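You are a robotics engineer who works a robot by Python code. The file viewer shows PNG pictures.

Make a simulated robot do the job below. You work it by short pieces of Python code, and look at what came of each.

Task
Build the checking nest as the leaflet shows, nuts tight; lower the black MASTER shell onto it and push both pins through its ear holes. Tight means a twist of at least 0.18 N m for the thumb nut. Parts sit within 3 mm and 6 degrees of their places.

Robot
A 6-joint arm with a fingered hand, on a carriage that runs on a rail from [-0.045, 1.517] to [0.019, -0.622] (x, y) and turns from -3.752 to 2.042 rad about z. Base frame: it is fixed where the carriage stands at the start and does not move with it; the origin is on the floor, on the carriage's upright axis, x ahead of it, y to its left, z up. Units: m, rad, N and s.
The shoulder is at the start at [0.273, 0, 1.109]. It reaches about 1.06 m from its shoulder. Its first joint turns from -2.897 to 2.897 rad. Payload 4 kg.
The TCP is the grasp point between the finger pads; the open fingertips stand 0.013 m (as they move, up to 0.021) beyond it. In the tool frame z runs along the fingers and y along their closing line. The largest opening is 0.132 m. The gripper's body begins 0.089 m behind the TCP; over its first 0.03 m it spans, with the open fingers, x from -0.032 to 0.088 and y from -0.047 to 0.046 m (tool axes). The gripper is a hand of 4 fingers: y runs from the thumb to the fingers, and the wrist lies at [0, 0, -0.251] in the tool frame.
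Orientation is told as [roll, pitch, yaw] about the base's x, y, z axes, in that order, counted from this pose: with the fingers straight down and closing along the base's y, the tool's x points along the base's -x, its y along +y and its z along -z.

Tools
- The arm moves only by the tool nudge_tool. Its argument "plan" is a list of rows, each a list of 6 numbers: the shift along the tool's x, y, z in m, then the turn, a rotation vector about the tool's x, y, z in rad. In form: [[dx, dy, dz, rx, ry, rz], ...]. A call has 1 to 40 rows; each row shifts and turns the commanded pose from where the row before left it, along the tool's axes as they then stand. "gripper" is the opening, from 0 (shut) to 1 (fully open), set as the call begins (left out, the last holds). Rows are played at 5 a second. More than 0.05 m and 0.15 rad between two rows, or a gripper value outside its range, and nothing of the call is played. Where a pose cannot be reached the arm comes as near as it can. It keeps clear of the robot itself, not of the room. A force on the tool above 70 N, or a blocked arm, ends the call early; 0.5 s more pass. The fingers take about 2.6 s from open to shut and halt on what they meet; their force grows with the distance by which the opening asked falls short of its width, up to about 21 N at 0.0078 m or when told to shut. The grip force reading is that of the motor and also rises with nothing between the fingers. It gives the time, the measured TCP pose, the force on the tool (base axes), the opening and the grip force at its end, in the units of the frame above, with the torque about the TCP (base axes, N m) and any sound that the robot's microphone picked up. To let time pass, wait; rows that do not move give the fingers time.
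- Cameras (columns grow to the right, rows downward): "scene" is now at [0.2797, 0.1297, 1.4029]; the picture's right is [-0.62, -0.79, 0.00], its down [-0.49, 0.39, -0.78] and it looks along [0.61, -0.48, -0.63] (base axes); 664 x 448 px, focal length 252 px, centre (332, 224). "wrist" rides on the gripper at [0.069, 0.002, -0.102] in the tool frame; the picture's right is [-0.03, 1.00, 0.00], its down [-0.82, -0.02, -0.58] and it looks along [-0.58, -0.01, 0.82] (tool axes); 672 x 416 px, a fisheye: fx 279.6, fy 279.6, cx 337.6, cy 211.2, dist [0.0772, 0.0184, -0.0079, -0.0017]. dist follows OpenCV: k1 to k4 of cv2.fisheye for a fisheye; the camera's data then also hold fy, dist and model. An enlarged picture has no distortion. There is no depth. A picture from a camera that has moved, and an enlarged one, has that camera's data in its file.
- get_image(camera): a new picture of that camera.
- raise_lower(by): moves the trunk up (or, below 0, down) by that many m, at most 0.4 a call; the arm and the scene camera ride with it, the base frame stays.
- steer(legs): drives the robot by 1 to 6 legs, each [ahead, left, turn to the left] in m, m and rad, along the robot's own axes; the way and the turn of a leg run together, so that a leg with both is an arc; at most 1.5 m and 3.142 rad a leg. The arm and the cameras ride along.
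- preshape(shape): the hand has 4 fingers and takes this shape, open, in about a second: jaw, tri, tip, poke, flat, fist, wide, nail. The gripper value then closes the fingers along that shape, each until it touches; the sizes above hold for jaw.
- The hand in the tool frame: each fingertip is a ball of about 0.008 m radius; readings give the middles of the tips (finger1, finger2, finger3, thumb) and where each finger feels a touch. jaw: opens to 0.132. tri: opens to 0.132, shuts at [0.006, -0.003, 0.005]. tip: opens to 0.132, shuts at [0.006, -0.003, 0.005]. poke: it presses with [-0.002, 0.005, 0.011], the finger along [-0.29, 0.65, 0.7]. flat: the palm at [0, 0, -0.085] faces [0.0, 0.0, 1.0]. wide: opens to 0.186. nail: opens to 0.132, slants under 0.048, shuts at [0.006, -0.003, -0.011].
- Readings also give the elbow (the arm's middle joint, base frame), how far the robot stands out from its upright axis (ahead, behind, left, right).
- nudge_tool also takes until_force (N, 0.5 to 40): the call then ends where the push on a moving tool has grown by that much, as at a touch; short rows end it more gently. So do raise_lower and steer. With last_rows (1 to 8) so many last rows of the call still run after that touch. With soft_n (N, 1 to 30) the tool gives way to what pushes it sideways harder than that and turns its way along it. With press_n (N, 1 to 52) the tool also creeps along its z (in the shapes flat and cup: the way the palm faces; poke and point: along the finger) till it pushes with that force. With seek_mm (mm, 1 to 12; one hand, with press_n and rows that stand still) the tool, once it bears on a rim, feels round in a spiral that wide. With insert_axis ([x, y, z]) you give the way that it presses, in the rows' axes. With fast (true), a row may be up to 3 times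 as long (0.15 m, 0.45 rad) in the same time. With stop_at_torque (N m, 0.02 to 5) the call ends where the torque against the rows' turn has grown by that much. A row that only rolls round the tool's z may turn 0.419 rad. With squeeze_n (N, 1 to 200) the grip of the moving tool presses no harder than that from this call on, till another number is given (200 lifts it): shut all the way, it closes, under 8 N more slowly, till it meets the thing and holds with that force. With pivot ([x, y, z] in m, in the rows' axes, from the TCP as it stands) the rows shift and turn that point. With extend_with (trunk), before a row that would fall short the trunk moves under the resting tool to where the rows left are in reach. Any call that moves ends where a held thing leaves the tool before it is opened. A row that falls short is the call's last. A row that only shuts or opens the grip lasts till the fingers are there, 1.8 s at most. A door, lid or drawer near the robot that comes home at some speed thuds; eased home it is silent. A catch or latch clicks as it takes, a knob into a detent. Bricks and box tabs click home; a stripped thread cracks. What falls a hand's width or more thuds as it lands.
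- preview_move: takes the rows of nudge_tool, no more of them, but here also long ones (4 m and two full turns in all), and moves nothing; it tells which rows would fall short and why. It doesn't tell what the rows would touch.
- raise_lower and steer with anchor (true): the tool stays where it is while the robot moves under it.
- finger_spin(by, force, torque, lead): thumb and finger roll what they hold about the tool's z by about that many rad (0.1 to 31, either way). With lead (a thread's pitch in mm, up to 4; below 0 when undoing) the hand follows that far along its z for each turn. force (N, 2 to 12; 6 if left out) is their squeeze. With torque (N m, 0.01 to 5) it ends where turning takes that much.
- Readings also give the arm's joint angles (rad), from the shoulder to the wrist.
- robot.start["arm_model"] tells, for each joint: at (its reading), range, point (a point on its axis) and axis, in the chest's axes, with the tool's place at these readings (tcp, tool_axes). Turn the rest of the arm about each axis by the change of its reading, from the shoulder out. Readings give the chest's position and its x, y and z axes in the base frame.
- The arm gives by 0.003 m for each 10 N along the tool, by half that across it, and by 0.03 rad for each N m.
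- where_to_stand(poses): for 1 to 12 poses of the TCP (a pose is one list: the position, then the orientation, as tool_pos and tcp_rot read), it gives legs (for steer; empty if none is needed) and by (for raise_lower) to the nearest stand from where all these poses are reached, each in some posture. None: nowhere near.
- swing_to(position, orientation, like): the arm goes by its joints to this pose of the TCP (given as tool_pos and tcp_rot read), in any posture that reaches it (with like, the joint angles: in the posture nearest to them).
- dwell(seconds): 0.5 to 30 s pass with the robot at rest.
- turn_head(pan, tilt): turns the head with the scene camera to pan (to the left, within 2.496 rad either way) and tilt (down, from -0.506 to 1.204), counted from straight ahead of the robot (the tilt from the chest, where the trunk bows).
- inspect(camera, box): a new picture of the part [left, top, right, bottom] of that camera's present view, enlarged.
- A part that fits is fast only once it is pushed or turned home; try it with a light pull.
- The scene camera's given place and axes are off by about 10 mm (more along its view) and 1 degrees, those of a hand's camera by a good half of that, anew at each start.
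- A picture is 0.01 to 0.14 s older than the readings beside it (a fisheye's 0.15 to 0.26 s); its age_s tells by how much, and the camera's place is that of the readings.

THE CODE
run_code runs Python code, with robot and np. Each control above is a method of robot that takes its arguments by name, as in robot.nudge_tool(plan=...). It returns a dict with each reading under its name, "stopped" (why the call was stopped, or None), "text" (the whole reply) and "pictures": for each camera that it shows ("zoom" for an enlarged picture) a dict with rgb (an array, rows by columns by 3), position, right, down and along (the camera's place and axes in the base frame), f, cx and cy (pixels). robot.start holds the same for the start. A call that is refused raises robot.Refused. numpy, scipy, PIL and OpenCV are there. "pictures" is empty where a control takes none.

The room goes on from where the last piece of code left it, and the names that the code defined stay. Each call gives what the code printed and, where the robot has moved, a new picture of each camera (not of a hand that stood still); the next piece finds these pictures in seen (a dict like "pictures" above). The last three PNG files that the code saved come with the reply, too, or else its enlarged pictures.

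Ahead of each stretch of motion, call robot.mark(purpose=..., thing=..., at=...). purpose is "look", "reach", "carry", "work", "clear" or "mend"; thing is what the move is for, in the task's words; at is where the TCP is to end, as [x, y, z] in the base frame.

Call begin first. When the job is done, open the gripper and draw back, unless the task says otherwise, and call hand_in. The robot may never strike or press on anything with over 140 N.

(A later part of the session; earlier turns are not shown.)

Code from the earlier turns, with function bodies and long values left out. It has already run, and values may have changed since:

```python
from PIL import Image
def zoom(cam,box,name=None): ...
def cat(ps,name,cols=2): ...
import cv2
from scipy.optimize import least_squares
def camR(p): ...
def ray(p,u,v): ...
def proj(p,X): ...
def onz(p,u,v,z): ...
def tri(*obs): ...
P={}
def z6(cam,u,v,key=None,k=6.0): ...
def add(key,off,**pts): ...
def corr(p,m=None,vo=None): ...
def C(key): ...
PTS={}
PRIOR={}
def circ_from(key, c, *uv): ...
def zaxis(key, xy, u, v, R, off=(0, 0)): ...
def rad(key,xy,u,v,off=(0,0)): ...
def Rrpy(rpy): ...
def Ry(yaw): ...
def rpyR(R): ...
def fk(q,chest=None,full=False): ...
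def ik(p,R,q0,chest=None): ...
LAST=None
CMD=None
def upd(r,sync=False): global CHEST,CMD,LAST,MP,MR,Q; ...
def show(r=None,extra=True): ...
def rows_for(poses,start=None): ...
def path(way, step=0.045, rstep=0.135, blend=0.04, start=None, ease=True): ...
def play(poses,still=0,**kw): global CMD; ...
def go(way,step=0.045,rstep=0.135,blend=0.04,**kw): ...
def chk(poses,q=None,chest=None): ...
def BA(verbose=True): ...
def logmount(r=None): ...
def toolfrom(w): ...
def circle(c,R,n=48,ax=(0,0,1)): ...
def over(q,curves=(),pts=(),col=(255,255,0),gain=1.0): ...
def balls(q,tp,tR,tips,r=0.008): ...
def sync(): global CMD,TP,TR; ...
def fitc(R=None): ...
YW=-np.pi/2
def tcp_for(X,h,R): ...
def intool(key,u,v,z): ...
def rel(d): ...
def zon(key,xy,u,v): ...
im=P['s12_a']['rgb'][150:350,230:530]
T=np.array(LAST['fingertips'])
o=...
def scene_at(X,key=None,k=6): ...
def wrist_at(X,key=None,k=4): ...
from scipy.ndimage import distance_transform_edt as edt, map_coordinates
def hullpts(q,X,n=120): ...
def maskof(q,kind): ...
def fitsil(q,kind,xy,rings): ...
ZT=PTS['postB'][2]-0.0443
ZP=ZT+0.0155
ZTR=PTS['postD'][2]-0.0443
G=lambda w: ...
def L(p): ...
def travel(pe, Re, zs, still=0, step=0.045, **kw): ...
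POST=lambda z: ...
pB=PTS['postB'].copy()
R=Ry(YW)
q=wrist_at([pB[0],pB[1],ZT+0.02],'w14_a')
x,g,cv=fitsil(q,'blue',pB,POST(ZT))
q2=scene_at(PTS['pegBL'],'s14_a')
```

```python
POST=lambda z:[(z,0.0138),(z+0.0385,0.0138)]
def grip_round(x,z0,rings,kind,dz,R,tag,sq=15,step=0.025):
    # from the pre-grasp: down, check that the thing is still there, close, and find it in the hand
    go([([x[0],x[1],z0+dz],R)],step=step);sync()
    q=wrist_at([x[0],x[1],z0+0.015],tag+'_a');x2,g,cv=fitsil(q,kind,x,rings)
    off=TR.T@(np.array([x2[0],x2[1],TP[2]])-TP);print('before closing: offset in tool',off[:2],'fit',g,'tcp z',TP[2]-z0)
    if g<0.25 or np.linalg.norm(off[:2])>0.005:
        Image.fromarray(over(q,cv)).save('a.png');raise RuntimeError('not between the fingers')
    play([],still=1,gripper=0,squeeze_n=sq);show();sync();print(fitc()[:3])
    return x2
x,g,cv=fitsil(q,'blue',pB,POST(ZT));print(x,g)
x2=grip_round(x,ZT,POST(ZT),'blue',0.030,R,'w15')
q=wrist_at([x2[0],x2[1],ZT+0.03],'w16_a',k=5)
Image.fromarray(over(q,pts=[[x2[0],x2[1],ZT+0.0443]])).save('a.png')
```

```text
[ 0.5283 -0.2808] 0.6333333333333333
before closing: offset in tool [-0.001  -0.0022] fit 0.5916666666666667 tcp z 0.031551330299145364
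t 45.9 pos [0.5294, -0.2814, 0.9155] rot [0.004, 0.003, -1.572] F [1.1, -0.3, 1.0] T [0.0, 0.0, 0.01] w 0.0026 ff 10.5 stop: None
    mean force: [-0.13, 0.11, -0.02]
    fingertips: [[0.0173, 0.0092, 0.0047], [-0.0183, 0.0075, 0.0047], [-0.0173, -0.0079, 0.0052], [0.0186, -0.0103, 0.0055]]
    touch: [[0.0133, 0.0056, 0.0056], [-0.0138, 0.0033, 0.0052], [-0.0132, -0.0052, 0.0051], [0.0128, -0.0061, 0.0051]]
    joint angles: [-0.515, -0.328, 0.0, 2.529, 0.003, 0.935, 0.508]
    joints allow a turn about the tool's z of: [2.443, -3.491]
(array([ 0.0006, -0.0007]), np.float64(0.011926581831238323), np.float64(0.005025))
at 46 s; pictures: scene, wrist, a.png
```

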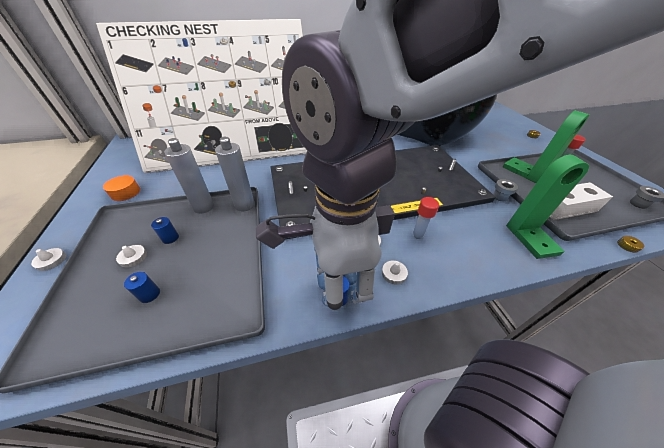

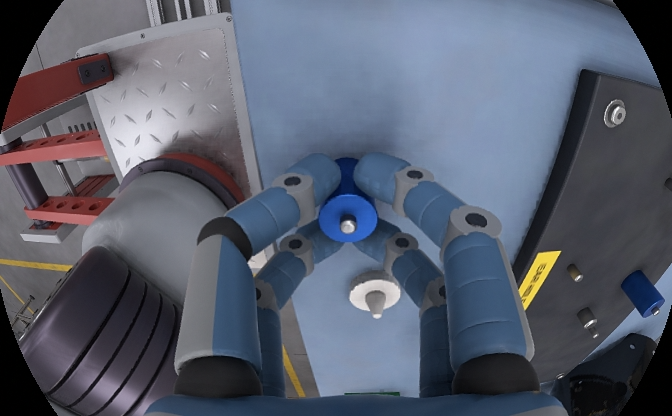

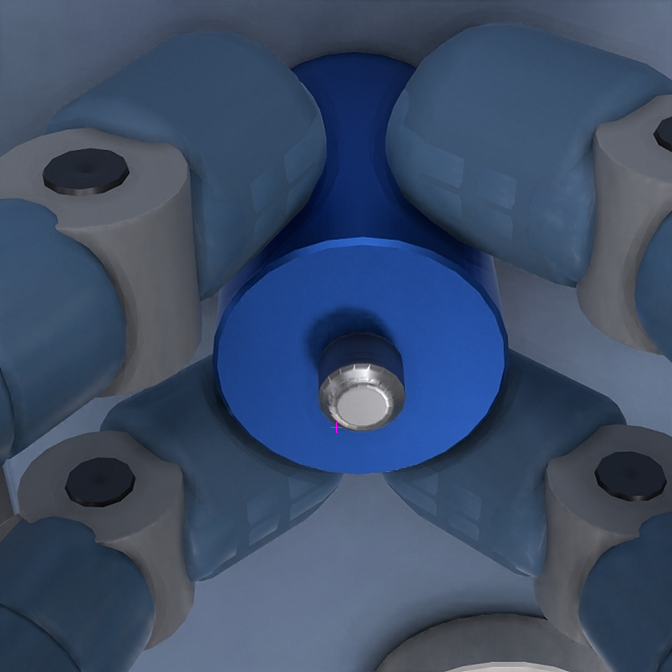

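```python
def bright(q,X,rad=45):
    u,v=proj(q,X)[0];im=cv2.GaussianBlur(q['rgb'],(5,5),0).astype(float);mn=im.min(2)
    yy,xx=np.mgrid[:mn.shape[0],:mn.shape[1]];roi=np.hypot(xx-u,yy-v)<rad*1.6
    m=((mn>0.6*np.percentile(mn[roi],97))&roi).astype(np.uint8);m=cv2.morphologyEx(m,cv2.MORPH_CLOSE,np.ones((3,3),np.uint8));d=edt(m);vv,uu=np.unravel_index(np.argmax(d),d.shape);return uu+.5,vv+.5
def hover(tg,HB,R,zs,gap=0.012,**kw):
    pe=tcp_for(np.array(tg)+[0,0,gap],HB,R);travel(pe,R,zs,**kw);sync();e=TP+TR@HB-tg;print('hover err',e,'rot',rpyR(TR),'F',LAST['contact_force'],'w',LAST['grip_width'],LAST['stopped']);return e
def lower(tg,HB,depth,uf=5,extra=0.003):
    e=TP+TR@HB-tg;dz=e[2]+depth+extra;zs=[max(0.002,e[2]-0.004)];
    while zs[-1]<dz-1e-4: zs.append(min(dz,zs[-1]+0.005))
    play([rel([-e[0],-e[1],-z]) for z in zs],until_force=uf);sync();e=TP+TR@HB-tg
    print('lowered: foot vs peg top',e,'F',LAST['contact_force'],'T',LAST['torque'],'stop',bool(LAST['stopped']),[l for l in LAST['text'].split('\n') if 'sound' in l or 'hear' in l]);return e
uv=bright(q,[x2[0],x2[1],ZT+0.0443]);print(uv)
Xw=onz(q,362,407,ZT+0.0443);HT=TR.T@(Xw-TP);HB=TR.T@(np.array([Xw[0],Xw[1],ZT])-TP);print(HT,HB)
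tg=PTS['pegBR']
robot.mark(purpose='carry',thing='blue post 2',at=L(tcp_for([tg[0],tg[1],ZP],HB,R)))
# pass the standing pin on its left, well above it
e=hover(tg,HB,R,1.02)
q=wrist_at(TP+TR@HT,'w17_a',k=5);uv=bright(q,TP+TR@HT);h=intool('w17_a',*uv,HT[2]);print('in hand moved',h-HT)
q2=scene_at(tg,'s17_a')
cat([over(q,pts=[TP+TR@HT,TP+TR@h]),over(q2,[circle(TP+TR@HB,0.0138)],pts=list(PTS.values()),gain=1.4)],'a.png')
```

```text
(np.float64(366.5), np.float64(402.5))
[ 0.0012  0.0003 -0.0128] [0.001  0.0002 0.0315]
hover err [-0.0001  0.0011  0.0098] rot [ 0.0003 -0.0046 -1.5706] F [-0.7, -0.4, -1.0] w 0.0003 None
in hand moved [-0.0009  0.0006  0.    ]
at 49 s; pictures: scene, wrist, a.png
```

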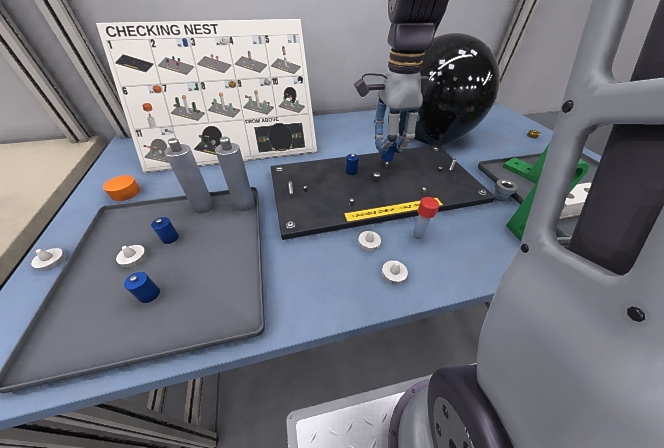

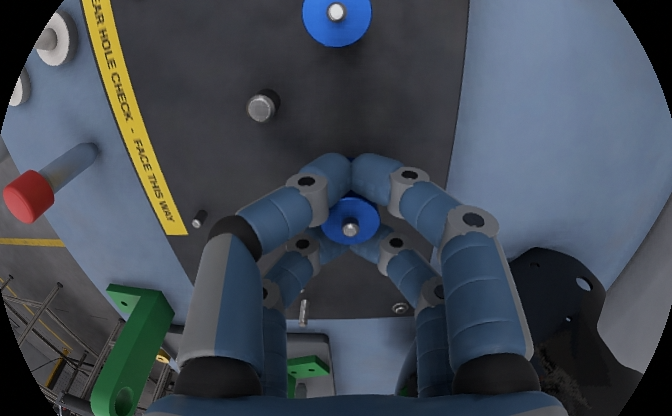

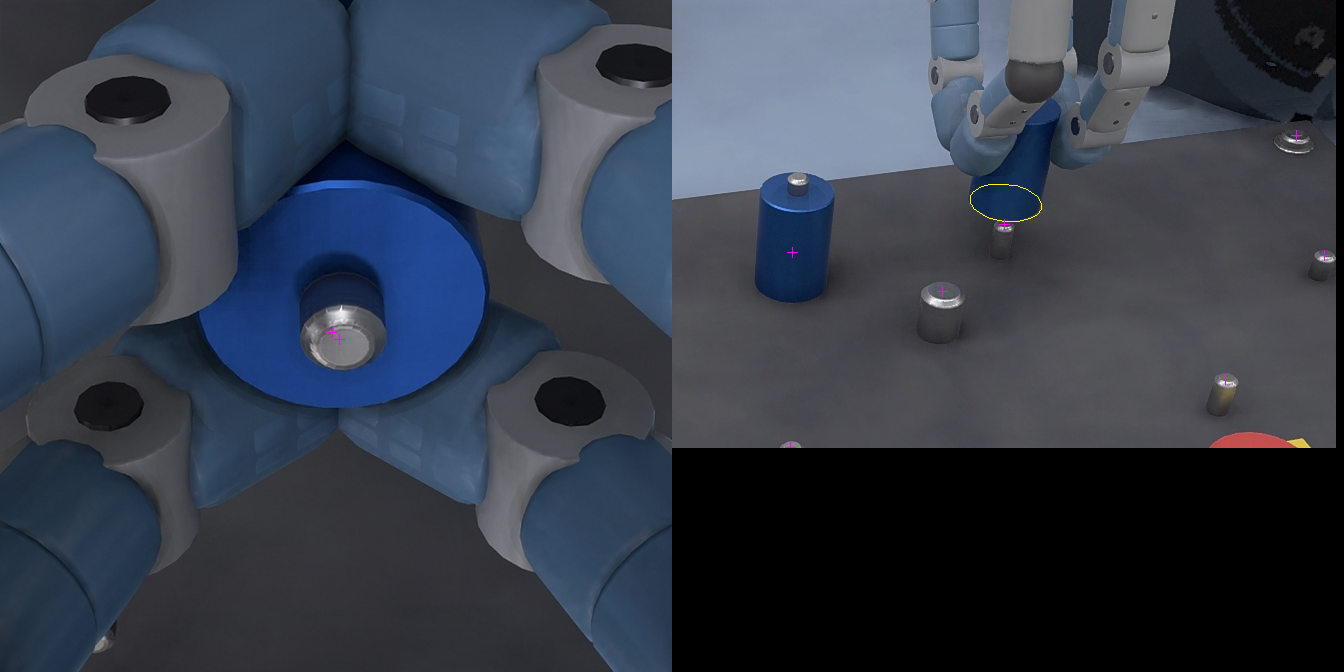

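```python
HB=HB+[-0.0012,0.0007,0]
robot.mark(purpose='work',thing='blue post 2',at=L(tcp_for([tg[0],tg[1],ZP],HB,R)))
e=lower(tg,HB,0.0125,uf=6)
q2=scene_at(tg,'s18_a');Image.fromarray(over(q2,[circle([tg[0],tg[1],ZP],0.0138)],gain=1.4)).save('a.png')
```

```text
lowered: foot vs peg top [-0.0026 -0.0014 -0.0128] F [0.1, -0.7, 1.2] T [-0.03, -0.03, 0.02] stop False []
at 50 s; pictures: scene, wrist, a.png
```

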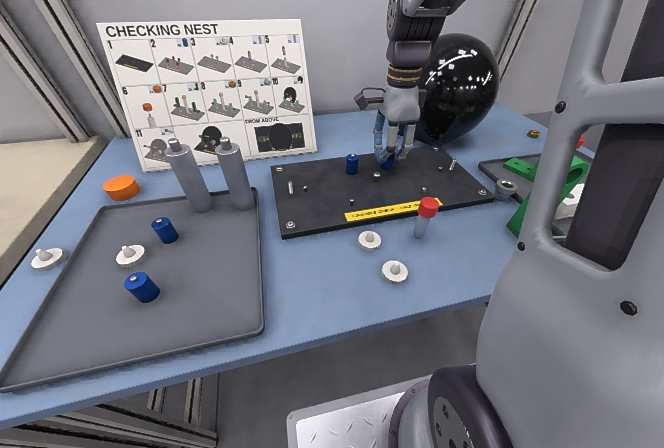

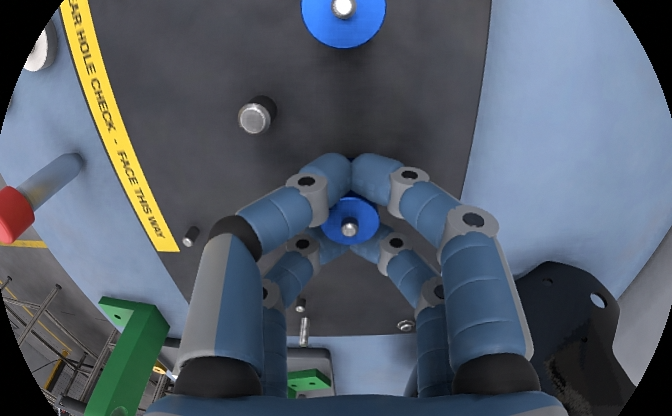

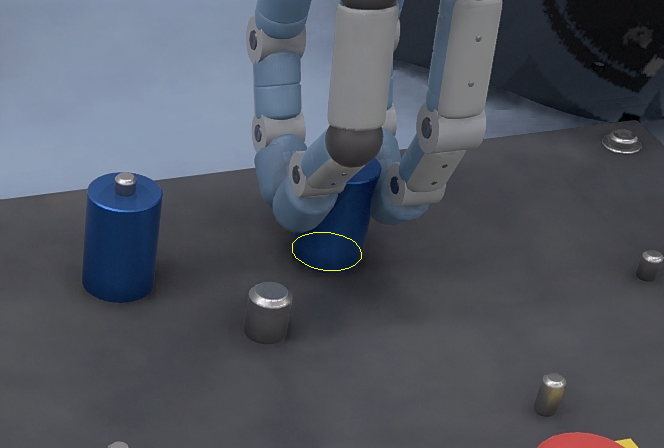

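```python
def press(n=8,rows=3,d=(0,0,0)):
    p0=TP.copy();play([rel(d)],still=rows,press_n=n);sync();print('pressed: moved',TP-p0,'F',LAST['contact_force'],[l for l in LAST['text'].split('\n') if 'sound' in l or 'hear' in l])
def release(thing,w,zs):
    robot.mark(purpose='clear',thing=thing,at=L([TP[0],TP[1],zs]))
    play([],still=1,gripper=G(w));sync()
press(8,3,(0.001,0.0007,0))
release('blue post 2',0.046,1.0)
pD=PTS['postD'].copy();R=Ry(YW)
robot.mark(purpose='reach',thing='blue post 3',at=L([pD[0],pD[1],ZTR+0.03]))
ps=path([([TP[0],TP[1],1.01],R),([0.62,-0.22,1.01],R),([pD[0],pD[1],1.0],R),([pD[0],pD[1],ZTR+0.072],R)],blend=0.03);chk(ps)
play(ps);show(extra=False);sync()
q=wrist_at([pD[0],pD[1],ZTR+0.02],'w19_a');x,g,cv=fitsil(q,'blue',pD,POST(ZTR));print(x-pD[:2],g)
assert g>0.3 and np.linalg.norm(x-pD[:2])<0.006
x2=grip_round(x,ZTR,POST(ZTR),'blue',0.029,R,'w20')
q=wrist_at([x2[0],x2[1],ZTR+0.03],'w21_a',k=5);uv=bright(q,[x2[0],x2[1],ZTR+0.0443]);print(uv)
cat([over(q,pts=[onz(q,*uv,ZTR+0.0443)]),over(scene_at(PTS['center'],'s21_a'),[circle([*PTS[n][:2],z],r) for z,r in POST(ZP) for n in('pegBL','pegBR')],gain=1.4)],'a.png')
```

```text
pressed: moved [ 0.0019 -0.0005 -0.001 ] F [-0.6, -3.4, 7.5] []
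n 16 worst 0.0 qmin [-0.9704 -0.1377  1.7073 -0.0041  1.0884 -0.1476] qmax [0.1536 0.2677 2.0955 0.0001 1.2216 0.9748]
t 57.3 pos [0.5934, -0.0041, 0.9574] rot [-0.004, 0.001, -1.572] F [0.2, -0.8, -0.3] T [-0.03, -0.01, -0.01] w 0.0468 ff 0.1 stop: None
[0.0008 0.0002] 0.575
before closing: offset in tool [ 0.0022 -0.0024] fit 0.2 tcp z 0.030404823366590006
Traceback (most recent call last):
  File "code35", line 15, in <module>
    x2=grip_round(x,ZTR,POST(ZTR),'blue',0.029,R,'w20')
  File "code32", line 9, in grip_round
    Image.fromarray(over(q,cv)).save('a.png');raise RuntimeError('not between the fingers')
                                              ^^^^^^^^^^^^^^^^^^^^^^^^^^^^^^^^^^^^^^^^^^^^^
RuntimeError: not between the fingers
at 58 s; pictures: scene, wrist, a.png
```

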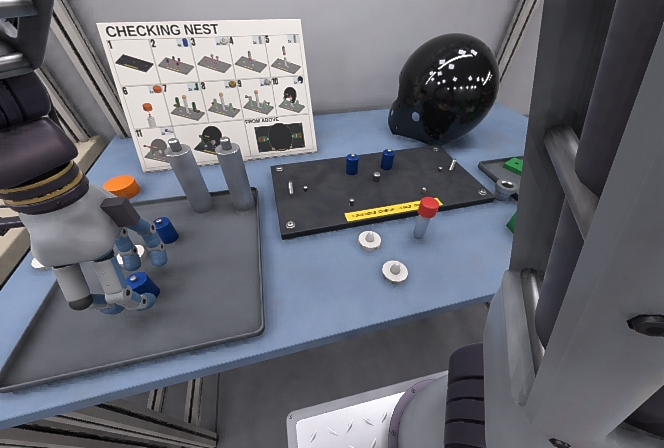

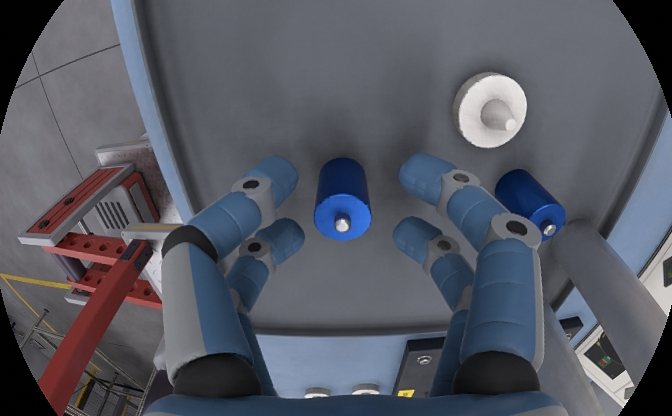

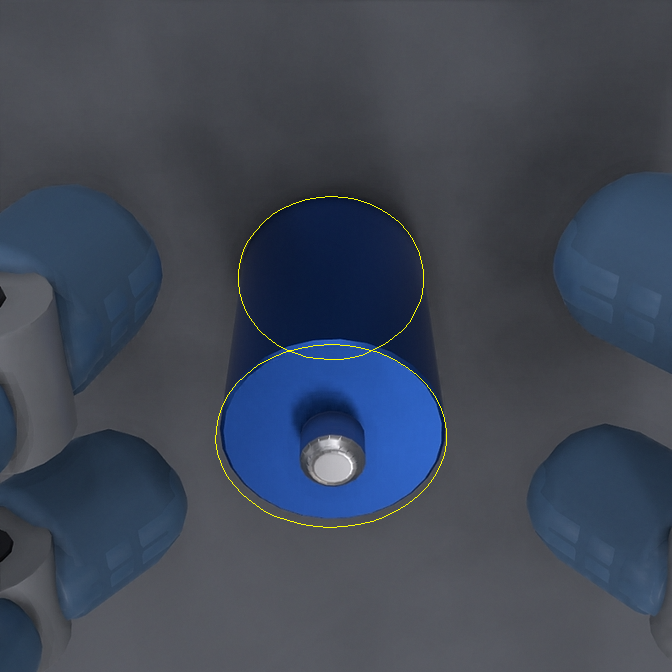

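```python
POST=lambda z:[(z,0.0136),(z+0.038,0.0135)]
x2,g,_=fitsil(C('w20_a'),'blue',x,POST(ZTR));print(x2,g)
play([],still=1,gripper=0,squeeze_n=15);show();sync();print(fitc()[:3])
def inhand_post(z0,xy,tag):
    q=wrist_at([xy[0],xy[1],z0+0.035],tag,k=5);uv=bright(q,[xy[0],xy[1],z0+0.0443]);Xw=onz(q,uv[0],uv[1]+3,z0+0.0443)
    HT=TR.T@(Xw-TP);HB=TR.T@(np.array([Xw[0],Xw[1],z0])-TP);print('in hand',HT,HB);return HT,HB,over(q,pts=[Xw])
HT,HB,im1=inhand_post(ZTR,x2,'w21_a')
assert 'touch' in LAST['text'] and np.linalg.norm(HB[:2])<0.005
tg=PTS['pegFR']
robot.mark(purpose='carry',thing='blue post 3',at=L(tcp_for([tg[0],tg[1],ZP],HB,R)))
pe=tcp_for(tg+[0,0,0.012],HB,R)
ps=path([([TP[0],TP[1],1.0],R),([0.63,-0.22,1.02],R),([pe[0],pe[1],1.02],R),(pe,R)],blend=0.03);chk(ps)
play(ps);sync();print('hover err',TP+TR@HB-tg,LAST['stopped'])
q=wrist_at(TP+TR@HT,'w22_a',k=5);uv=bright(q,TP+TR@HT);h=intool('w22_a',uv[0],uv[1]+3,HT[2]);print('in hand moved',h-HT)
q2=scene_at(tg,'s22_a')
cat([im1[150:600,100:570],over(q,pts=[TP+TR@HT,TP+TR@h])[150:600,100:570],over(q2,[circle(TP+TR@HB,0.0136)],pts=list(PTS.values()),gain=1.4)[:,100:570]],'a.png',3)
```

```text
[ 0.5934 -0.0045] 0.5166666666666667
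t 60.6 pos [0.595, -0.0064, 0.9189] rot [-0.004, 0.001, -1.572] F [0.7, -0.4, -0.1] T [-0.01, 0.01, 0.01] w 0.0 ff 15.1 stop: None
    mean force: [-0.03, -0.04, 0.27]
    fingertips: [[0.0177, 0.0067, 0.0047], [-0.0185, 0.0076, 0.0044], [-0.017, -0.0057, 0.0045], [0.0191, -0.0055, 0.0044]]
    touch: [[0.0162, 0.0027, 0.0053], [-0.0136, 0.0049, 0.0041], [-0.014, -0.002, 0.0042], -]
    joint angles: [-0.972, 0.229, 0.0, 1.927, 0.003, 0.988, 0.967]
    joints allow a turn about the tool's z of: [1.92, -3.84]
(array([0.0002, 0.0009]), np.float64(0.011169471345830222), np.float64(0.0045000000000000005))
in hand [ 0.0006  0.0021 -0.0125] [0.0006 0.0021 0.0318]
n 16 worst 0.0 qmin [-0.9637 -0.1596  1.8233  0.0001  1.0392 -0.2882] qmax [0.2925 0.2043 2.0887 0.0003 1.2125 0.9684]
hover err [-0.0032  0.0001  0.0144] None
in hand moved [ 0.0007  0.0001 -0.    ]
at 64 s; pictures: scene, wrist, a.png
```

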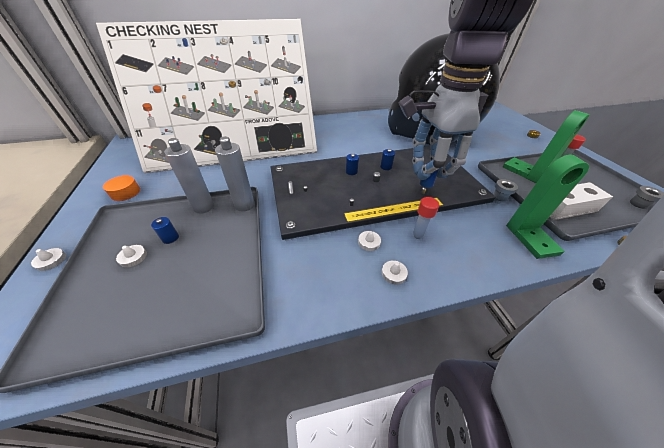

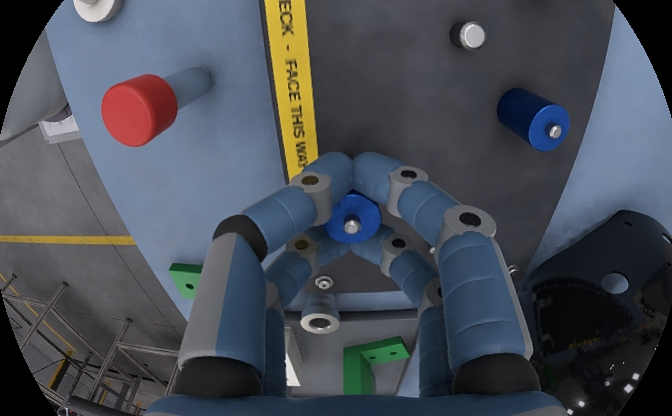

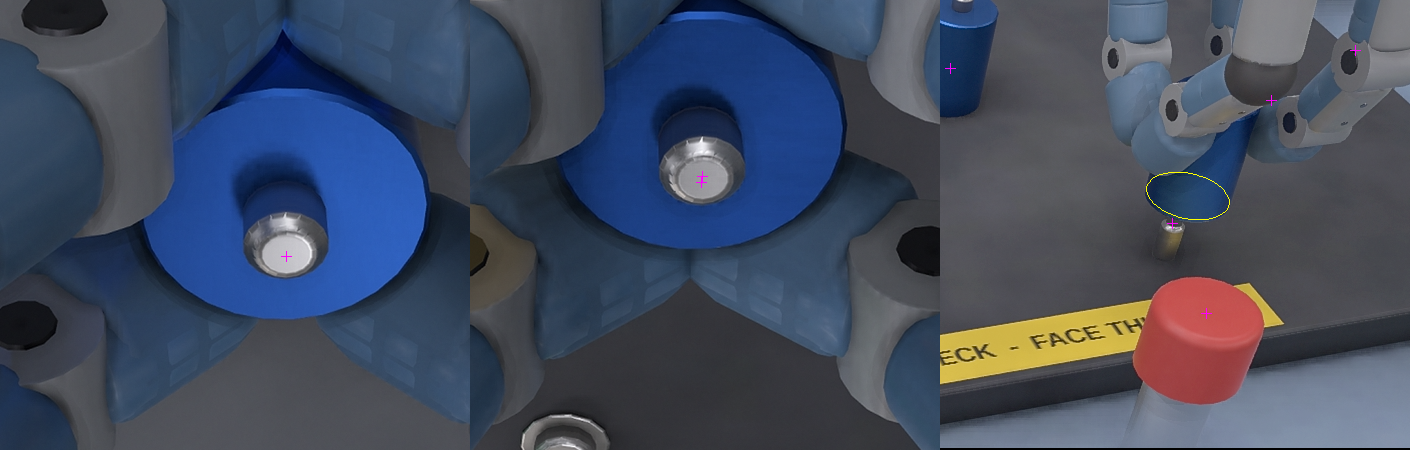

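```python
robot.mark(purpose='work',thing='blue post 3',at=L(tcp_for([tg[0],tg[1],ZP],HB,R)))
e=lower(tg+[0.0005,0,0],HB,0.0125,uf=6)
assert e[2]<-0.010
press(8,3,(-e[0]*.5,-e[1]*.5,0))
release('blue post 3',0.046,1.0)
pC=PTS['postC'].copy();R=Ry(-0.6)
robot.mark(purpose='reach',thing='blue post 4',at=L([pC[0],pC[1],ZTR+0.03]))
ps=path([([TP[0],TP[1],1.02],Ry(YW)),([0.64,-0.24,1.03],Ry(-1.0)),([0.65,-0.05,1.02],R),([pC[0],pC[1],0.995],R),([pC[0],pC[1],ZTR+0.072],R)],blend=0.025);chk(ps)
play(ps);show(extra=False);sync()
q=wrist_at([pC[0],pC[1],ZTR+0.02],'w23_a');x,g,cv=fitsil(q,'blue',pC,POST(ZTR));print(x-pC[:2],g)
cat([over(q,cv)[100:548],over(scene_at(PTS['center']+[-0.02,-0.02,0],'s23_a',k=5),[circle([*PTS[n][:2],z],r) for z,r in POST(ZP) for n in('pegBL','pegBR','pegFR')],gain=1.4)],'a.png')
```

```text
lowered: foot vs peg top [ 0.0014 -0.0015 -0.0133] F [-1.0, 0.1, 0.0] T [0.04, 0.01, -0.01] stop True []
pressed: moved [-0.0006  0.0002 -0.0004] F [-2.6, -0.3, 6.9] []
n 16 worst 0.0 qmin [-0.801  -0.1553  1.6218 -0.002   1.0333 -0.2899] qmax [ 0.294   0.3358  2.065   0.0001  1.2389 -0.0987]
t 72.7 pos [0.7082, -0.0115, 0.9571] rot [0.002, 0.001, -0.607] F [-0.3, 0.9, -1.1] T [-0.01, 0.03, -0.02] w 0.0463 ff 0.1 stop: None
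[-0.0007 -0.0009] 0.5916666666666667
at 73 s; pictures: scene, wrist, a.png
```

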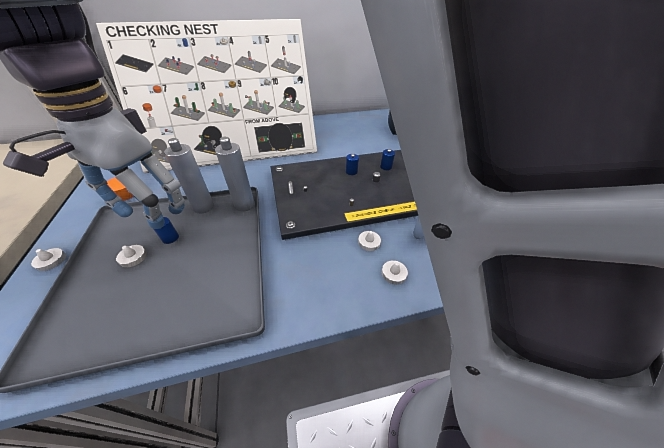

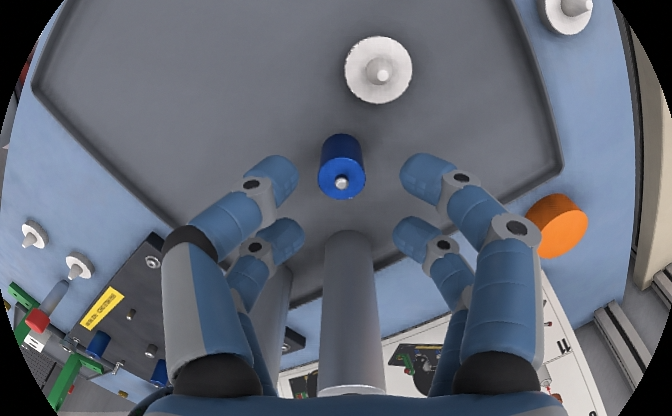

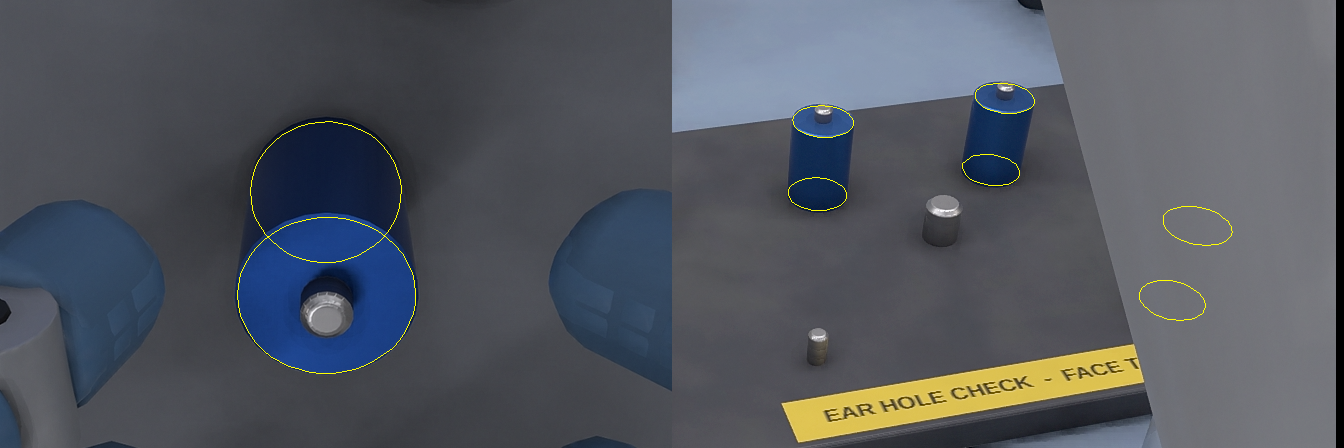

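```python
qq=[wrist_at(PTS['padC'],'w23_b',k=5),wrist_at(PTS['padD'],'w23_c',k=5),wrist_at([0.871,0.111,0.905],'w23_d',k=5)]
def grip_round(x,z0,rings,kind,dz,R,tag,sq=15,step=0.025,gmin=0.15):
    go([([x[0],x[1],z0+dz],R)],step=step);sync()
    q=wrist_at([x[0],x[1],z0+0.015],tag+'_a');x2,g,cv=fitsil(q,kind,x,rings)
    off=TR.T@(np.array([x2[0],x2[1],TP[2]])-TP);print('before closing: offset in tool',off[:2],'fit',round(g,2),'tcp z',round(TP[2]-z0,4))
    if g<gmin or np.linalg.norm(off[:2])>0.005:
        Image.fromarray(over(q,cv)).save('a.png');raise RuntimeError('not between the fingers')
    play([],still=1,gripper=0,squeeze_n=sq);sync();print('w',LAST['grip_width'],'ff',LAST['finger_force'],'F',LAST['contact_force'],'touch',LAST.get('touch'),fitc()[:3])
    return x2
x2=grip_round(x,ZTR,POST(ZTR),'blue',0.029,R,'w24')
HT,HB,im1=inhand_post(ZTR,x2,'w25_a')
assert np.linalg.norm(HB[:2])<0.005
tg=PTS['pegFL']
robot.mark(purpose='carry',thing='blue post 4',at=L(tcp_for([tg[0],tg[1],ZP],HB,R)))
pe=tcp_for(tg+[0,0,0.012],HB,R)
ps=path([([TP[0]-0.003,TP[1],0.965],R),([0.645,-0.04,0.99],R),([0.645,-0.20,0.99],R),([pe[0],pe[1],0.99],R),(pe,R)],blend=0.025);chk(ps)
play(ps);sync();print('hover err',TP+TR@HB-tg,LAST['stopped'])
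q=wrist_at(TP+TR@HT,'w26_a',k=5);uv=bright(q,TP+TR@HT);h=intool('w26_a',uv[0],uv[1]+3,HT[2]);print('in hand moved',h-HT)
q2=scene_at(tg,'s26_a')
cat([im1[150:600,100:570],over(q,pts=[TP+TR@HT,TP+TR@h])[150:600,100:570],over(q2,[circle(TP+TR@HB,0.0136)],pts=list(PTS.values()),gain=1.4)[:,100:570]],'a.png',3)
```

```text
before closing: offset in tool [-0.0003 -0.    ] fit 0.43 tcp z 0.0304
w 0.0 ff 14.7 F [0.1, 0.0, 0.9] touch [[0.0151, 0.0034, 0.0058], [-0.0154, 0.0031, 0.0048], [-0.0153, -0.0031, 0.0044], [0.0163, -0.0014, 0.0063]] (array([-0.0001, -0.0001]), np.float64(0.011456192006957536), np.float64(0.00515))
in hand [ 0.002   0.0014 -0.0142] [0.0019 0.0013 0.0301]
n 12 worst 0.0 qmin [-0.8249 -0.0672  1.6958  0.0001  1.0287 -0.8627] qmax [-0.1038  0.3447  2.0982  0.0014  1.164  -0.1415]
hover err [0.0003 0.0015 0.0124] None
in hand moved [-0.0007  0.      0.    ]
at 79 s; pictures: scene, wrist, a.png
```

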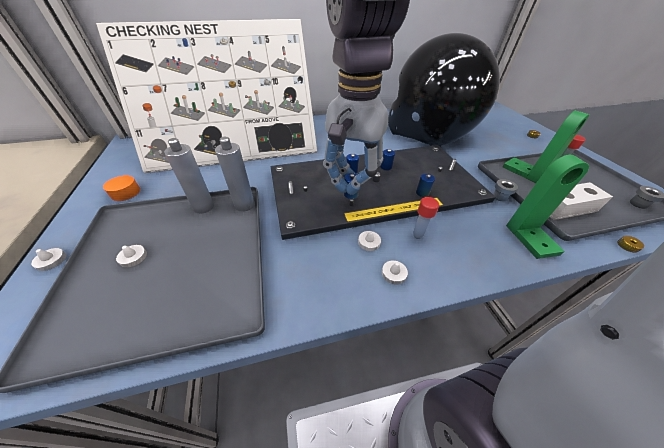

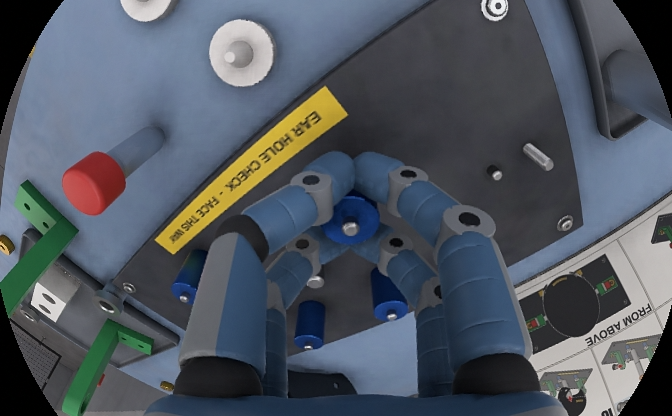

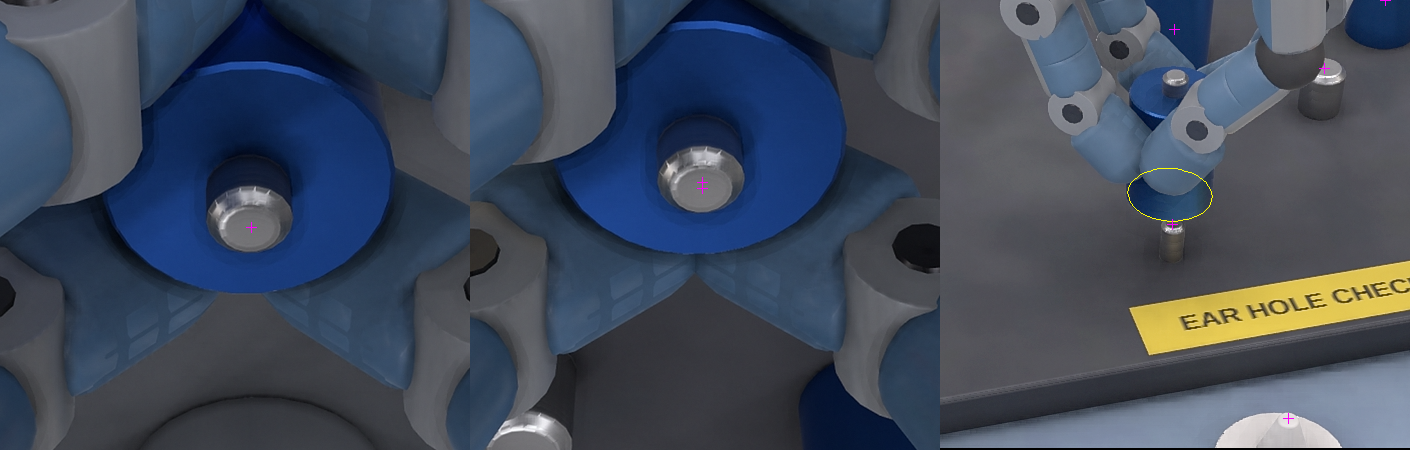

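```python
robot.mark(purpose='work',thing='blue post 4',at=L(tcp_for([tg[0],tg[1],ZP],HB,R)))
e=lower(tg+[0.0005,0,0],HB,0.0125,uf=6)
assert e[2]<-0.010
press(8,3,(-e[0]*.5,-e[1]*.5,0))
release('blue post 4',0.052,0.99)
w=dict(robot.get_image(camera='wrist')['pictures']['wrist'],cam='wrist');P['w27_a']=w
def onx(key,u,v,x):
    q=C(key);t,R=toolfrom(P[key]);o,d=ray(q,u,v);o=R.T@(o-t);d=R.T@d;return o+d*(x-o[0])/d[0]
P['tmp_a']=dict(robot.start['pictures']['wrist'],cam='wrist')
print('PIP at 46mm',onx('w27_a',515,228,0.028),'outer',onx('w27_a',540,232,0.026),'DIP',onx('w27_a',460,177,0.026),'thumb outer',onx('w27_a',163,240,0.02))
print('open',onx('tmp_a',535,234,0.028),onx('tmp_a',556,236,0.026),onx('tmp_a',515,185,0.026))
print(LAST['fingertips'])
```

```text
lowered: foot vs peg top [-0.0014 -0.     -0.0121] F [-0.9, 0.4, 0.3] T [0.04, -0.01, -0.01] stop True []
pressed: moved [0.0013 0.0008 0.0008] F [-3.6, 1.6, 5.7] []
PIP at 46mm [ 0.028   0.0541 -0.0461] outer [ 0.026   0.0652 -0.0463] DIP [ 0.026   0.048  -0.0092] thumb outer [ 0.02   -0.0683 -0.0415]
open [ 0.028   0.0602 -0.0495] [ 0.026   0.0707 -0.0487] [ 0.026   0.072  -0.0153]
[[0.0178, 0.0342, 0.0061], [-0.0173, 0.0342, 0.0051], [-0.0184, -0.035, 0.0056], [0.018, -0.0351, 0.0046]]
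at 84 s; pictures: scene, wrist
```

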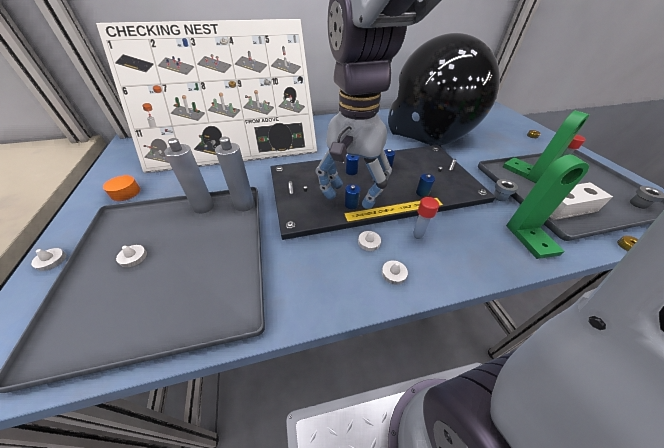

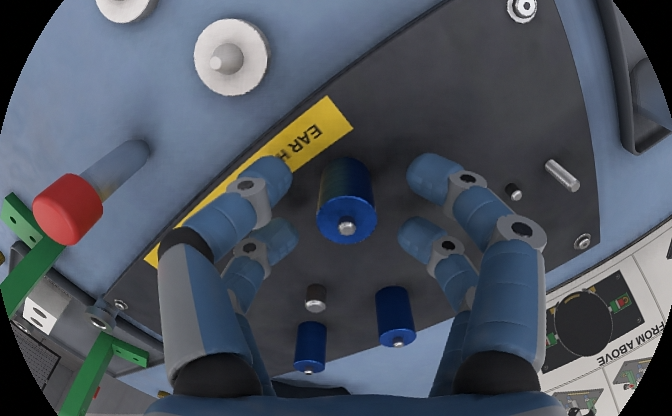

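```python
s1=corr(dict(P['s1_a'],f=252.2,cx=332,cy=224));s3=corr(dict(P['s3_a'],f=252.2,cx=332,cy=224));s0=corr(dict(robot.start['pictures']['scene'],cam='scene'))
LF=np.array([tri((s0,148,147),(s1,146,101),(s3,97,24))[0],tri((s0,283,119),(s1,304,90),(s3,301,19))[0],tri((s0,312,197),(s1,316,191),(s3,316,157))[0],tri((s0,197,249),(s1,175,210),(s3,143,171))[0]]);print(LF)
def hand(w,tipz=0.005):
    yt=w/2+0.008;yd=np.interp(w,[0,0.052,0.132],[0.026,0.048,0.072]);yp=np.interp(w,[0,0.052,0.132,0.186],[0.042,0.055,0.060,0.075]);S=[]
    for sx in(-1,1):
        for sy in(-1,1):
            J=np.array([[0.018*sx,sy*yt,tipz,0.009],[0.018*sx,sy*yd,-0.01,0.0105],[0.018*sx,sy*yp,-0.046,0.0135],[0.018*sx,sy*0.034,-0.095,0.014]])
            for a_,b_ in zip(J[:-1],J[1:]): S+=[a_+(b_-a_)*t for t in np.linspace(0,1,4)]
            for z in(-0.105,-0.125,-0.145): S+=[[0.017*sx,0.03*sy,z,0.019],[0.017*sx,0,z,0.019]]
    S+=[[-0.04,0,-0.125,0.018],[-0.04,0,-0.145,0.018],[0.076,0.002,-0.112,0.023],[0.05,0,-0.115,0.012],[0.065,0,-0.135,0.012],[0,0,-0.165,0.043],[0,0,-0.195,0.043],[0,0,-0.251,0.07]]
    return np.array(S)
OB={}
def cyl(n,xy,R,z1,z0=0.88): OB[n]=('c',np.array(xy[:2],float),R,z0,z1)
for n in('pegBL','pegBR','pegFL','pegFR'): cyl(n,PTS[n],0.014,ZP+0.0445)
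for n in('padA','padB','padC','padD'): cyl(n,PTS[n],0.02,PTS[n][2]-0.017);cyl(n+'_c',PTS[n],0.008,PTS[n][2])
for n in('colA','colB'): cyl(n,PTS[n],0.02,PTS[n][2])
for n in('pin1','pin2'): cyl(n,PTS[n],0.015,PTS[n][2])
for n in('bush1','bush2'): cyl(n,PTS[n],0.02,PTS[n][2])
for n in('studL','studR'): cyl(n,PTS[n],0.004,PTS[n][2])
cyl('cap',[0.871,0.111],0.028,0.909);cyl('center',PTS['center'],0.008,PTS['center'][2])
cyl('br1',[0.60,-0.659],0.026,1.05);cyl('br2',[0.73,-0.81],0.026,1.055)
OB['shell']=('s',np.array([0.99,-0.69,1.01]),0.135)
def dist(X,o):
    if o[0]=='c':
        dr=np.linalg.norm(X[:,:2]-o[1],axis=1)-o[2];dz=np.maximum(X[:,2]-o[4],o[3]-X[:,2]);return np.where((dr<0)&(dz<0),np.maximum(dr,dz),np.hypot(np.maximum(dr,0),np.maximum(dz,0)))
    if o[0]=='s': return np.linalg.norm(X-o[1],axis=1)-o[2]
    if o[0]=='p': return o[1].query(X)[0]
from scipy.spatial import cKDTree
gs=np.linspace(0,1,80);OB['leaflet']=('p',cKDTree(np.array([(LF[0]*(1-a_)+LF[1]*a_)*(1-b_)+(LF[3]*(1-a_)+LF[2]*a_)*b_ for a_ in gs for b_ in gs])))
def clear(poses,w,skip=(),held=None,n=3,start=None,tipz=0.005):
    H=hand(w,tipz) if held is None else np.vstack([hand(w,tipz),held]);out={};pp=([start] if start else [])+list(poses);D=[pp[0]]
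    for (p1,R1),(p2,R2) in zip(pp[:-1],pp[1:]): D+=[(p1+(p2-p1)*t,R2 if t>.5 else R1) for t in(.33,.66,1)]
    for p,R in D:
        X=np.array(p)+H[:,:3]@R.T
        for k,o in OB.items():
            if k.split('_')[0] in skip: continue
            out[k]=min(out.get(k,9),float((dist(X,o)-H[:,3]).min()))
    return [(k,round(v,3)) for k,v in sorted(out.items(),key=lambda t:t[1])[:n]]
for n in('padA','padB','padC','padD'):
    print(n,PTS[n],[(y,clear([(np.array([*PTS[n][:2],PTS[n][2]-0.012]),Ry(y))],0.052,skip=(n,),n=1)) for y in(0,-0.3,-0.6,-0.9,-1.2,-1.57)])
for n in('pegBL','pegBR','pegFL','pegFR'):
    print(n,[(y,clear([(np.array([*PTS[n][:2],ZP+0.052]),Ry(y))],0.052,skip=(n,),n=1)) for y in(0,-0.6,-1.2,-1.57)])
print(ik(np.array([*PTS['padB'][:2],ZT+0.013]),Ry(-1.57),Q))
```

```text
[[ 1.0896  0.0975  1.1487]
 [ 1.1044 -0.3217  1.1475]
 [ 0.9477 -0.3221  0.8896]
 [ 0.9409  0.0974  0.8917]]
padA [ 0.6244 -0.3594  0.9101] [(0, [('pin1', 0.011)]), (-0.3, [('pin1', 0.007)]), (-0.6, [('padB', 0.007)]), (-0.9, [('padB', 0.003)]), (-1.2, [('padB', 0.005)]), (-1.57, [('padB', 0.003)])]
padB [ 0.5522 -0.3775  0.9101] [(0, [('pin1', 0.025)]), (-0.3, [('padA', 0.017)]), (-0.6, [('padA', 0.007)]), (-0.9, [('padA', 0.003)]), (-1.2, [('padA', 0.005)]), (-1.57, [('padA', 0.003)])]
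padC [0.6725 0.0393 0.9147] [(0, [('padD', 0.058)]), (-0.3, [('padD', 0.059)]), (-0.6, [('padD', 0.057)]), (-0.9, [('padD', 0.061)]), (-1.2, [('padD', 0.072)]), (-1.57, [('colB', 0.063)])]
padD [0.6978 0.1723 0.9101] [(0, [('padC', 0.055)]), (-0.3, [('padC', 0.057)]), (-0.6, [('padC', 0.055)]), (-0.9, [('padC', 0.059)]), (-1.2, [('padC', 0.07)]), (-1.57, [('padC', 0.086)])]
pegBL [(0, [('pegBR', 0.023)]), (-0.6, [('pegBR', 0.021)]), (-1.2, [('center', 0.025)]), (-1.57, [('center', 0.028)])]
pegBR [(0, [('pegBL', 0.023)]), (-0.6, [('pegBL', 0.021)]), (-1.2, [('center', 0.034)]), (-1.57, [('center', 0.027)])]
pegFL [(0, [('center', 0.058)]), (-0.6, [('padA_c', 0.052)]), (-1.2, [('pegBL', 0.047)]), (-1.57, [('pegBL', 0.044)])]
pegFR [(0, [('pin1', 0.056)]), (-0.6, [('pegBR', 0.047)]), (-1.2, [('pin1', 0.048)]), (-1.57, [('pin1', 0.037)])]
(array([-0.0702, -0.3054,  0.    ,  2.5656,  0.0001,  0.8858,  0.0738]), 0.002519308454474035)
at 84 s; pictures: none, as the robot has not moved
```

```python
PAD=lambda z:[(z,0.02),(z+0.010,0.02)]
pp=PTS['padB'].copy();R=Ry(-0.3)
robot.mark(purpose='reach',thing='white pad 1',at=L([pp[0],pp[1],ZT+0.013]))
ps=path([([TP[0],TP[1],0.99],TR),([pp[0],pp[1],0.99],R)],blend=0.03);chk(ps);print(clear(ps,0.052,skip=('pegFL',),start=tuple(CMD)))
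ps=path([([TP[0],TP[1],0.975],TR),([0.68,-0.325,0.995],TR),([0.57,-0.36,0.995],R),([pp[0],pp[1],0.99],R)],blend=0.02);print(clear(ps,0.052,skip=('pegFL',),start=tuple(CMD)))
play(ps)
upd(robot.raise_lower(by=-0.04));sync();print(TP,LAST['chest position'],LAST['joint angles'])
q=wrist_at([pp[0],pp[1],ZT+0.01],'w28_a');x,g,cv=fitsil(q,'white',pp,PAD(ZT));print(x-pp[:2],g)
Image.fromarray(over(q,cv,[[x[0],x[1],pp[2]]])[100:548]).save('a.png')
print(ik(np.array([*x,ZT+0.012]),R,Q))
```

```text
n 6 worst 0.0 qmin [-0.1101 -0.431   2.077  -0.0074  1.0336 -1.1962] qmax [-0.0702  0.0152  2.3792  0.0001  1.1934 -0.8464]
[('pin1', 0.028), ('padA', 0.041), ('padA_c', 0.043)]
[('padA', 0.041), ('padA_c', 0.043), ('pin1', 0.046)]
[ 0.5531 -0.3776  0.947 ] [0.3317, -0.3943, 0.9005] [-0.072, -0.433, 0.0, 2.389, 0.005, 1.185, -1.21]
[0.0009 0.0001] 0.43333333333333335
(array([-0.0721, -0.3779,  0.    ,  2.5003,  0.0001,  1.0191, -1.1943]), 5.1256029882762026e-08)
at 87 s; pictures: scene, wrist, a.png
```

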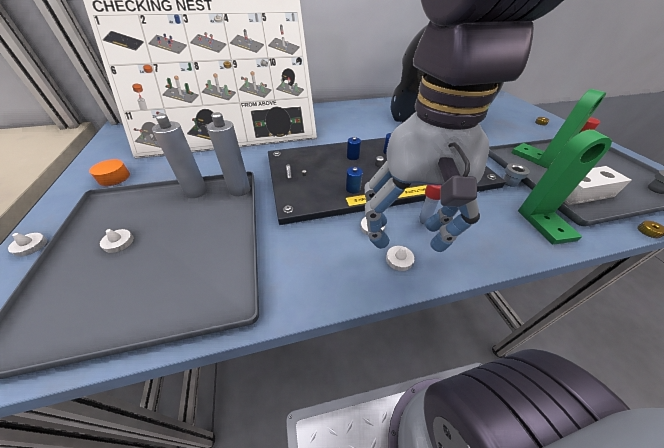

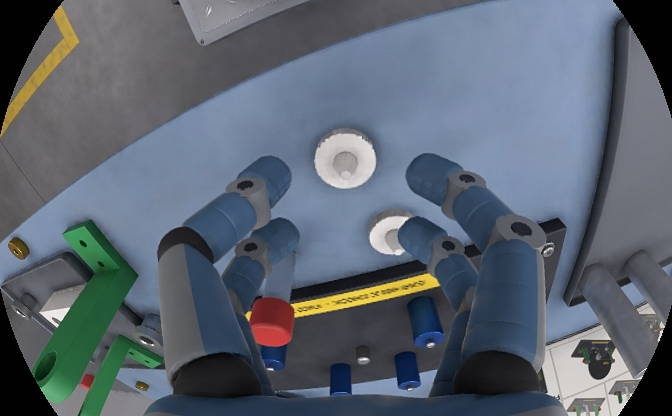

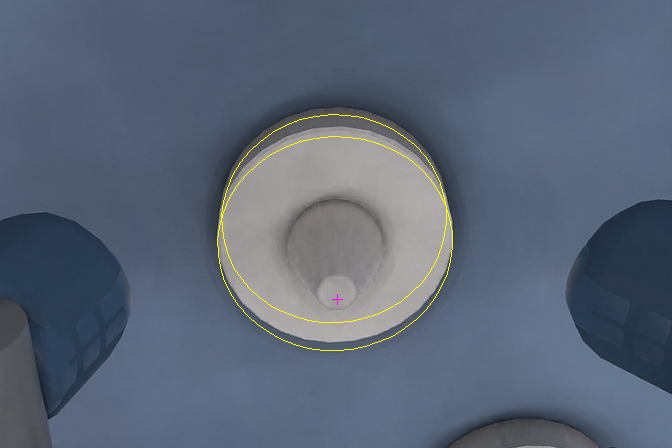

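```python
def fitedge(q,c,R,ax=(0,0,1),ch=(1,0,0),pol=1,win=(22,10,5),freeR=False,n=90):
    # fits a circle's centre (in its plane) to the edge where the inside is brighter (pol=1) in the channel mix ch
    im=cv2.GaussianBlur(q['rgb'].astype(np.float32)@np.array(ch,np.float32),(0,0),1.2);c=np.array(c,float)
    ax=np.array(ax,float);ax/=np.linalg.norm(ax);a=np.cross(ax,[0.3,0.5,0.81]);a/=np.linalg.norm(a);b=np.cross(ax,a)
    for wn in win:
        uv=proj(q,circle(c,R,n,ax))[:-1];nr=np.roll(uv,-1,0)-np.roll(uv,1,0);nr=np.stack([nr[:,1],-nr[:,0]],1);nr/=np.linalg.norm(nr,axis=1)[:,None]
        if ((uv-uv.mean(0))*nr).sum()<0: nr=-nr
        t=np.arange(-wn,wn+.1,.5);S=uv[:,None]+nr[:,None]*t[None,:,None];V=map_coordinates(im,[S[...,1]-.5,S[...,0]-.5],order=1,mode='nearest');g=-np.gradient(V,axis=1)*pol if pol else abs(np.gradient(V,axis=1))
        i=g.argmax(1);E=S[np.arange(n),i];wt=np.clip(g.max(1)/(np.percentile(g.max(1),70)+1e-6),0,1)
        def f(x): return wt*((proj(q,circle(c+a*x[0]+b*x[1],R+(x[2] if freeR else 0),n,ax))[:-1]-E)*nr).sum(1)
        s=least_squares(f,[0,0,0] if freeR else [0,0],loss='cauchy',f_scale=2.5,x_scale=.001,jac='3-point');c=c+a*s.x[0]+b*s.x[1]
        if freeR: R=R+s.x[2]
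    return c,R,float(np.mean((abs(s.fun)<2.5)&(wt>0.3)))
c,Rr,g=fitedge(q,[pp[0],pp[1],ZT+0.010],0.0197,freeR=True);print(c,Rr,g)
def grip_flat(c,z0,Rr,R,tag,sq=14,h=0.010,**fk_):
    go([([c[0],c[1],z0+0.022],R)],step=0.025)
    play([rel([0,0,-z]) for z in(0.004,0.008,0.011,0.014)],until_force=3);sync()
    q=wrist_at(c,tag+'_a');c2,_,g=fitedge(q,c,Rr,**fk_);off=TR.T@(c2-TP);print('before closing: in tool',off,'fit',round(g,2),'tcp z',round(TP[2]-z0,4),'F',LAST['contact_force'],bool(LAST['stopped']))
    if g<0.4 or np.linalg.norm(off[:2])>0.005:
        Image.fromarray(over(q,[circle(c2,Rr)])).save('a.png');raise RuntimeError('not between the fingers')
    play([],still=1,gripper=0,squeeze_n=sq);sync();print('w',LAST['grip_width'],'ff',LAST['finger_force'],'F',LAST['contact_force'],'touch',LAST.get('touch'),fitc()[:3])
    return c2
c2=grip_flat(c,ZT,Rr,R,'w29')
q=wrist_at(c2,'w30_a',k=4);c3,_,g=fitedge(q,c2,Rr);print(c3-c2,g,TR.T@(c3-TP))
Image.fromarray(over(q,[circle(c3,Rr)],[[c3[0],c3[1],pp[2]]])[100:548]).save('a.png')
```

```text
[ 0.5515 -0.3769  0.8931] 0.019904475307054185 1.0
before closing: in tool [0.0009 0.0008 0.0015] fit 1.0 tcp z 0.0115 F [0.4, -0.6, 0.0] True
w 0.018 ff 13.7 F [0.5, 0.2, -0.1] touch [[0.0142, 0.0138, 0.0044], [-0.0149, 0.0148, 0.0053], [-0.015, -0.0115, 0.0053], [0.0142, -0.0116, 0.0048]] (array([-0.    ,  0.0008]), np.float64(0.017068816043637976), np.float64(0.00505))
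[-0.0006  0.0023  0.    ] 0.5222222222222223 [0.003  0.0015 0.0006]
at 91 s; pictures: scene, wrist, a.png
```

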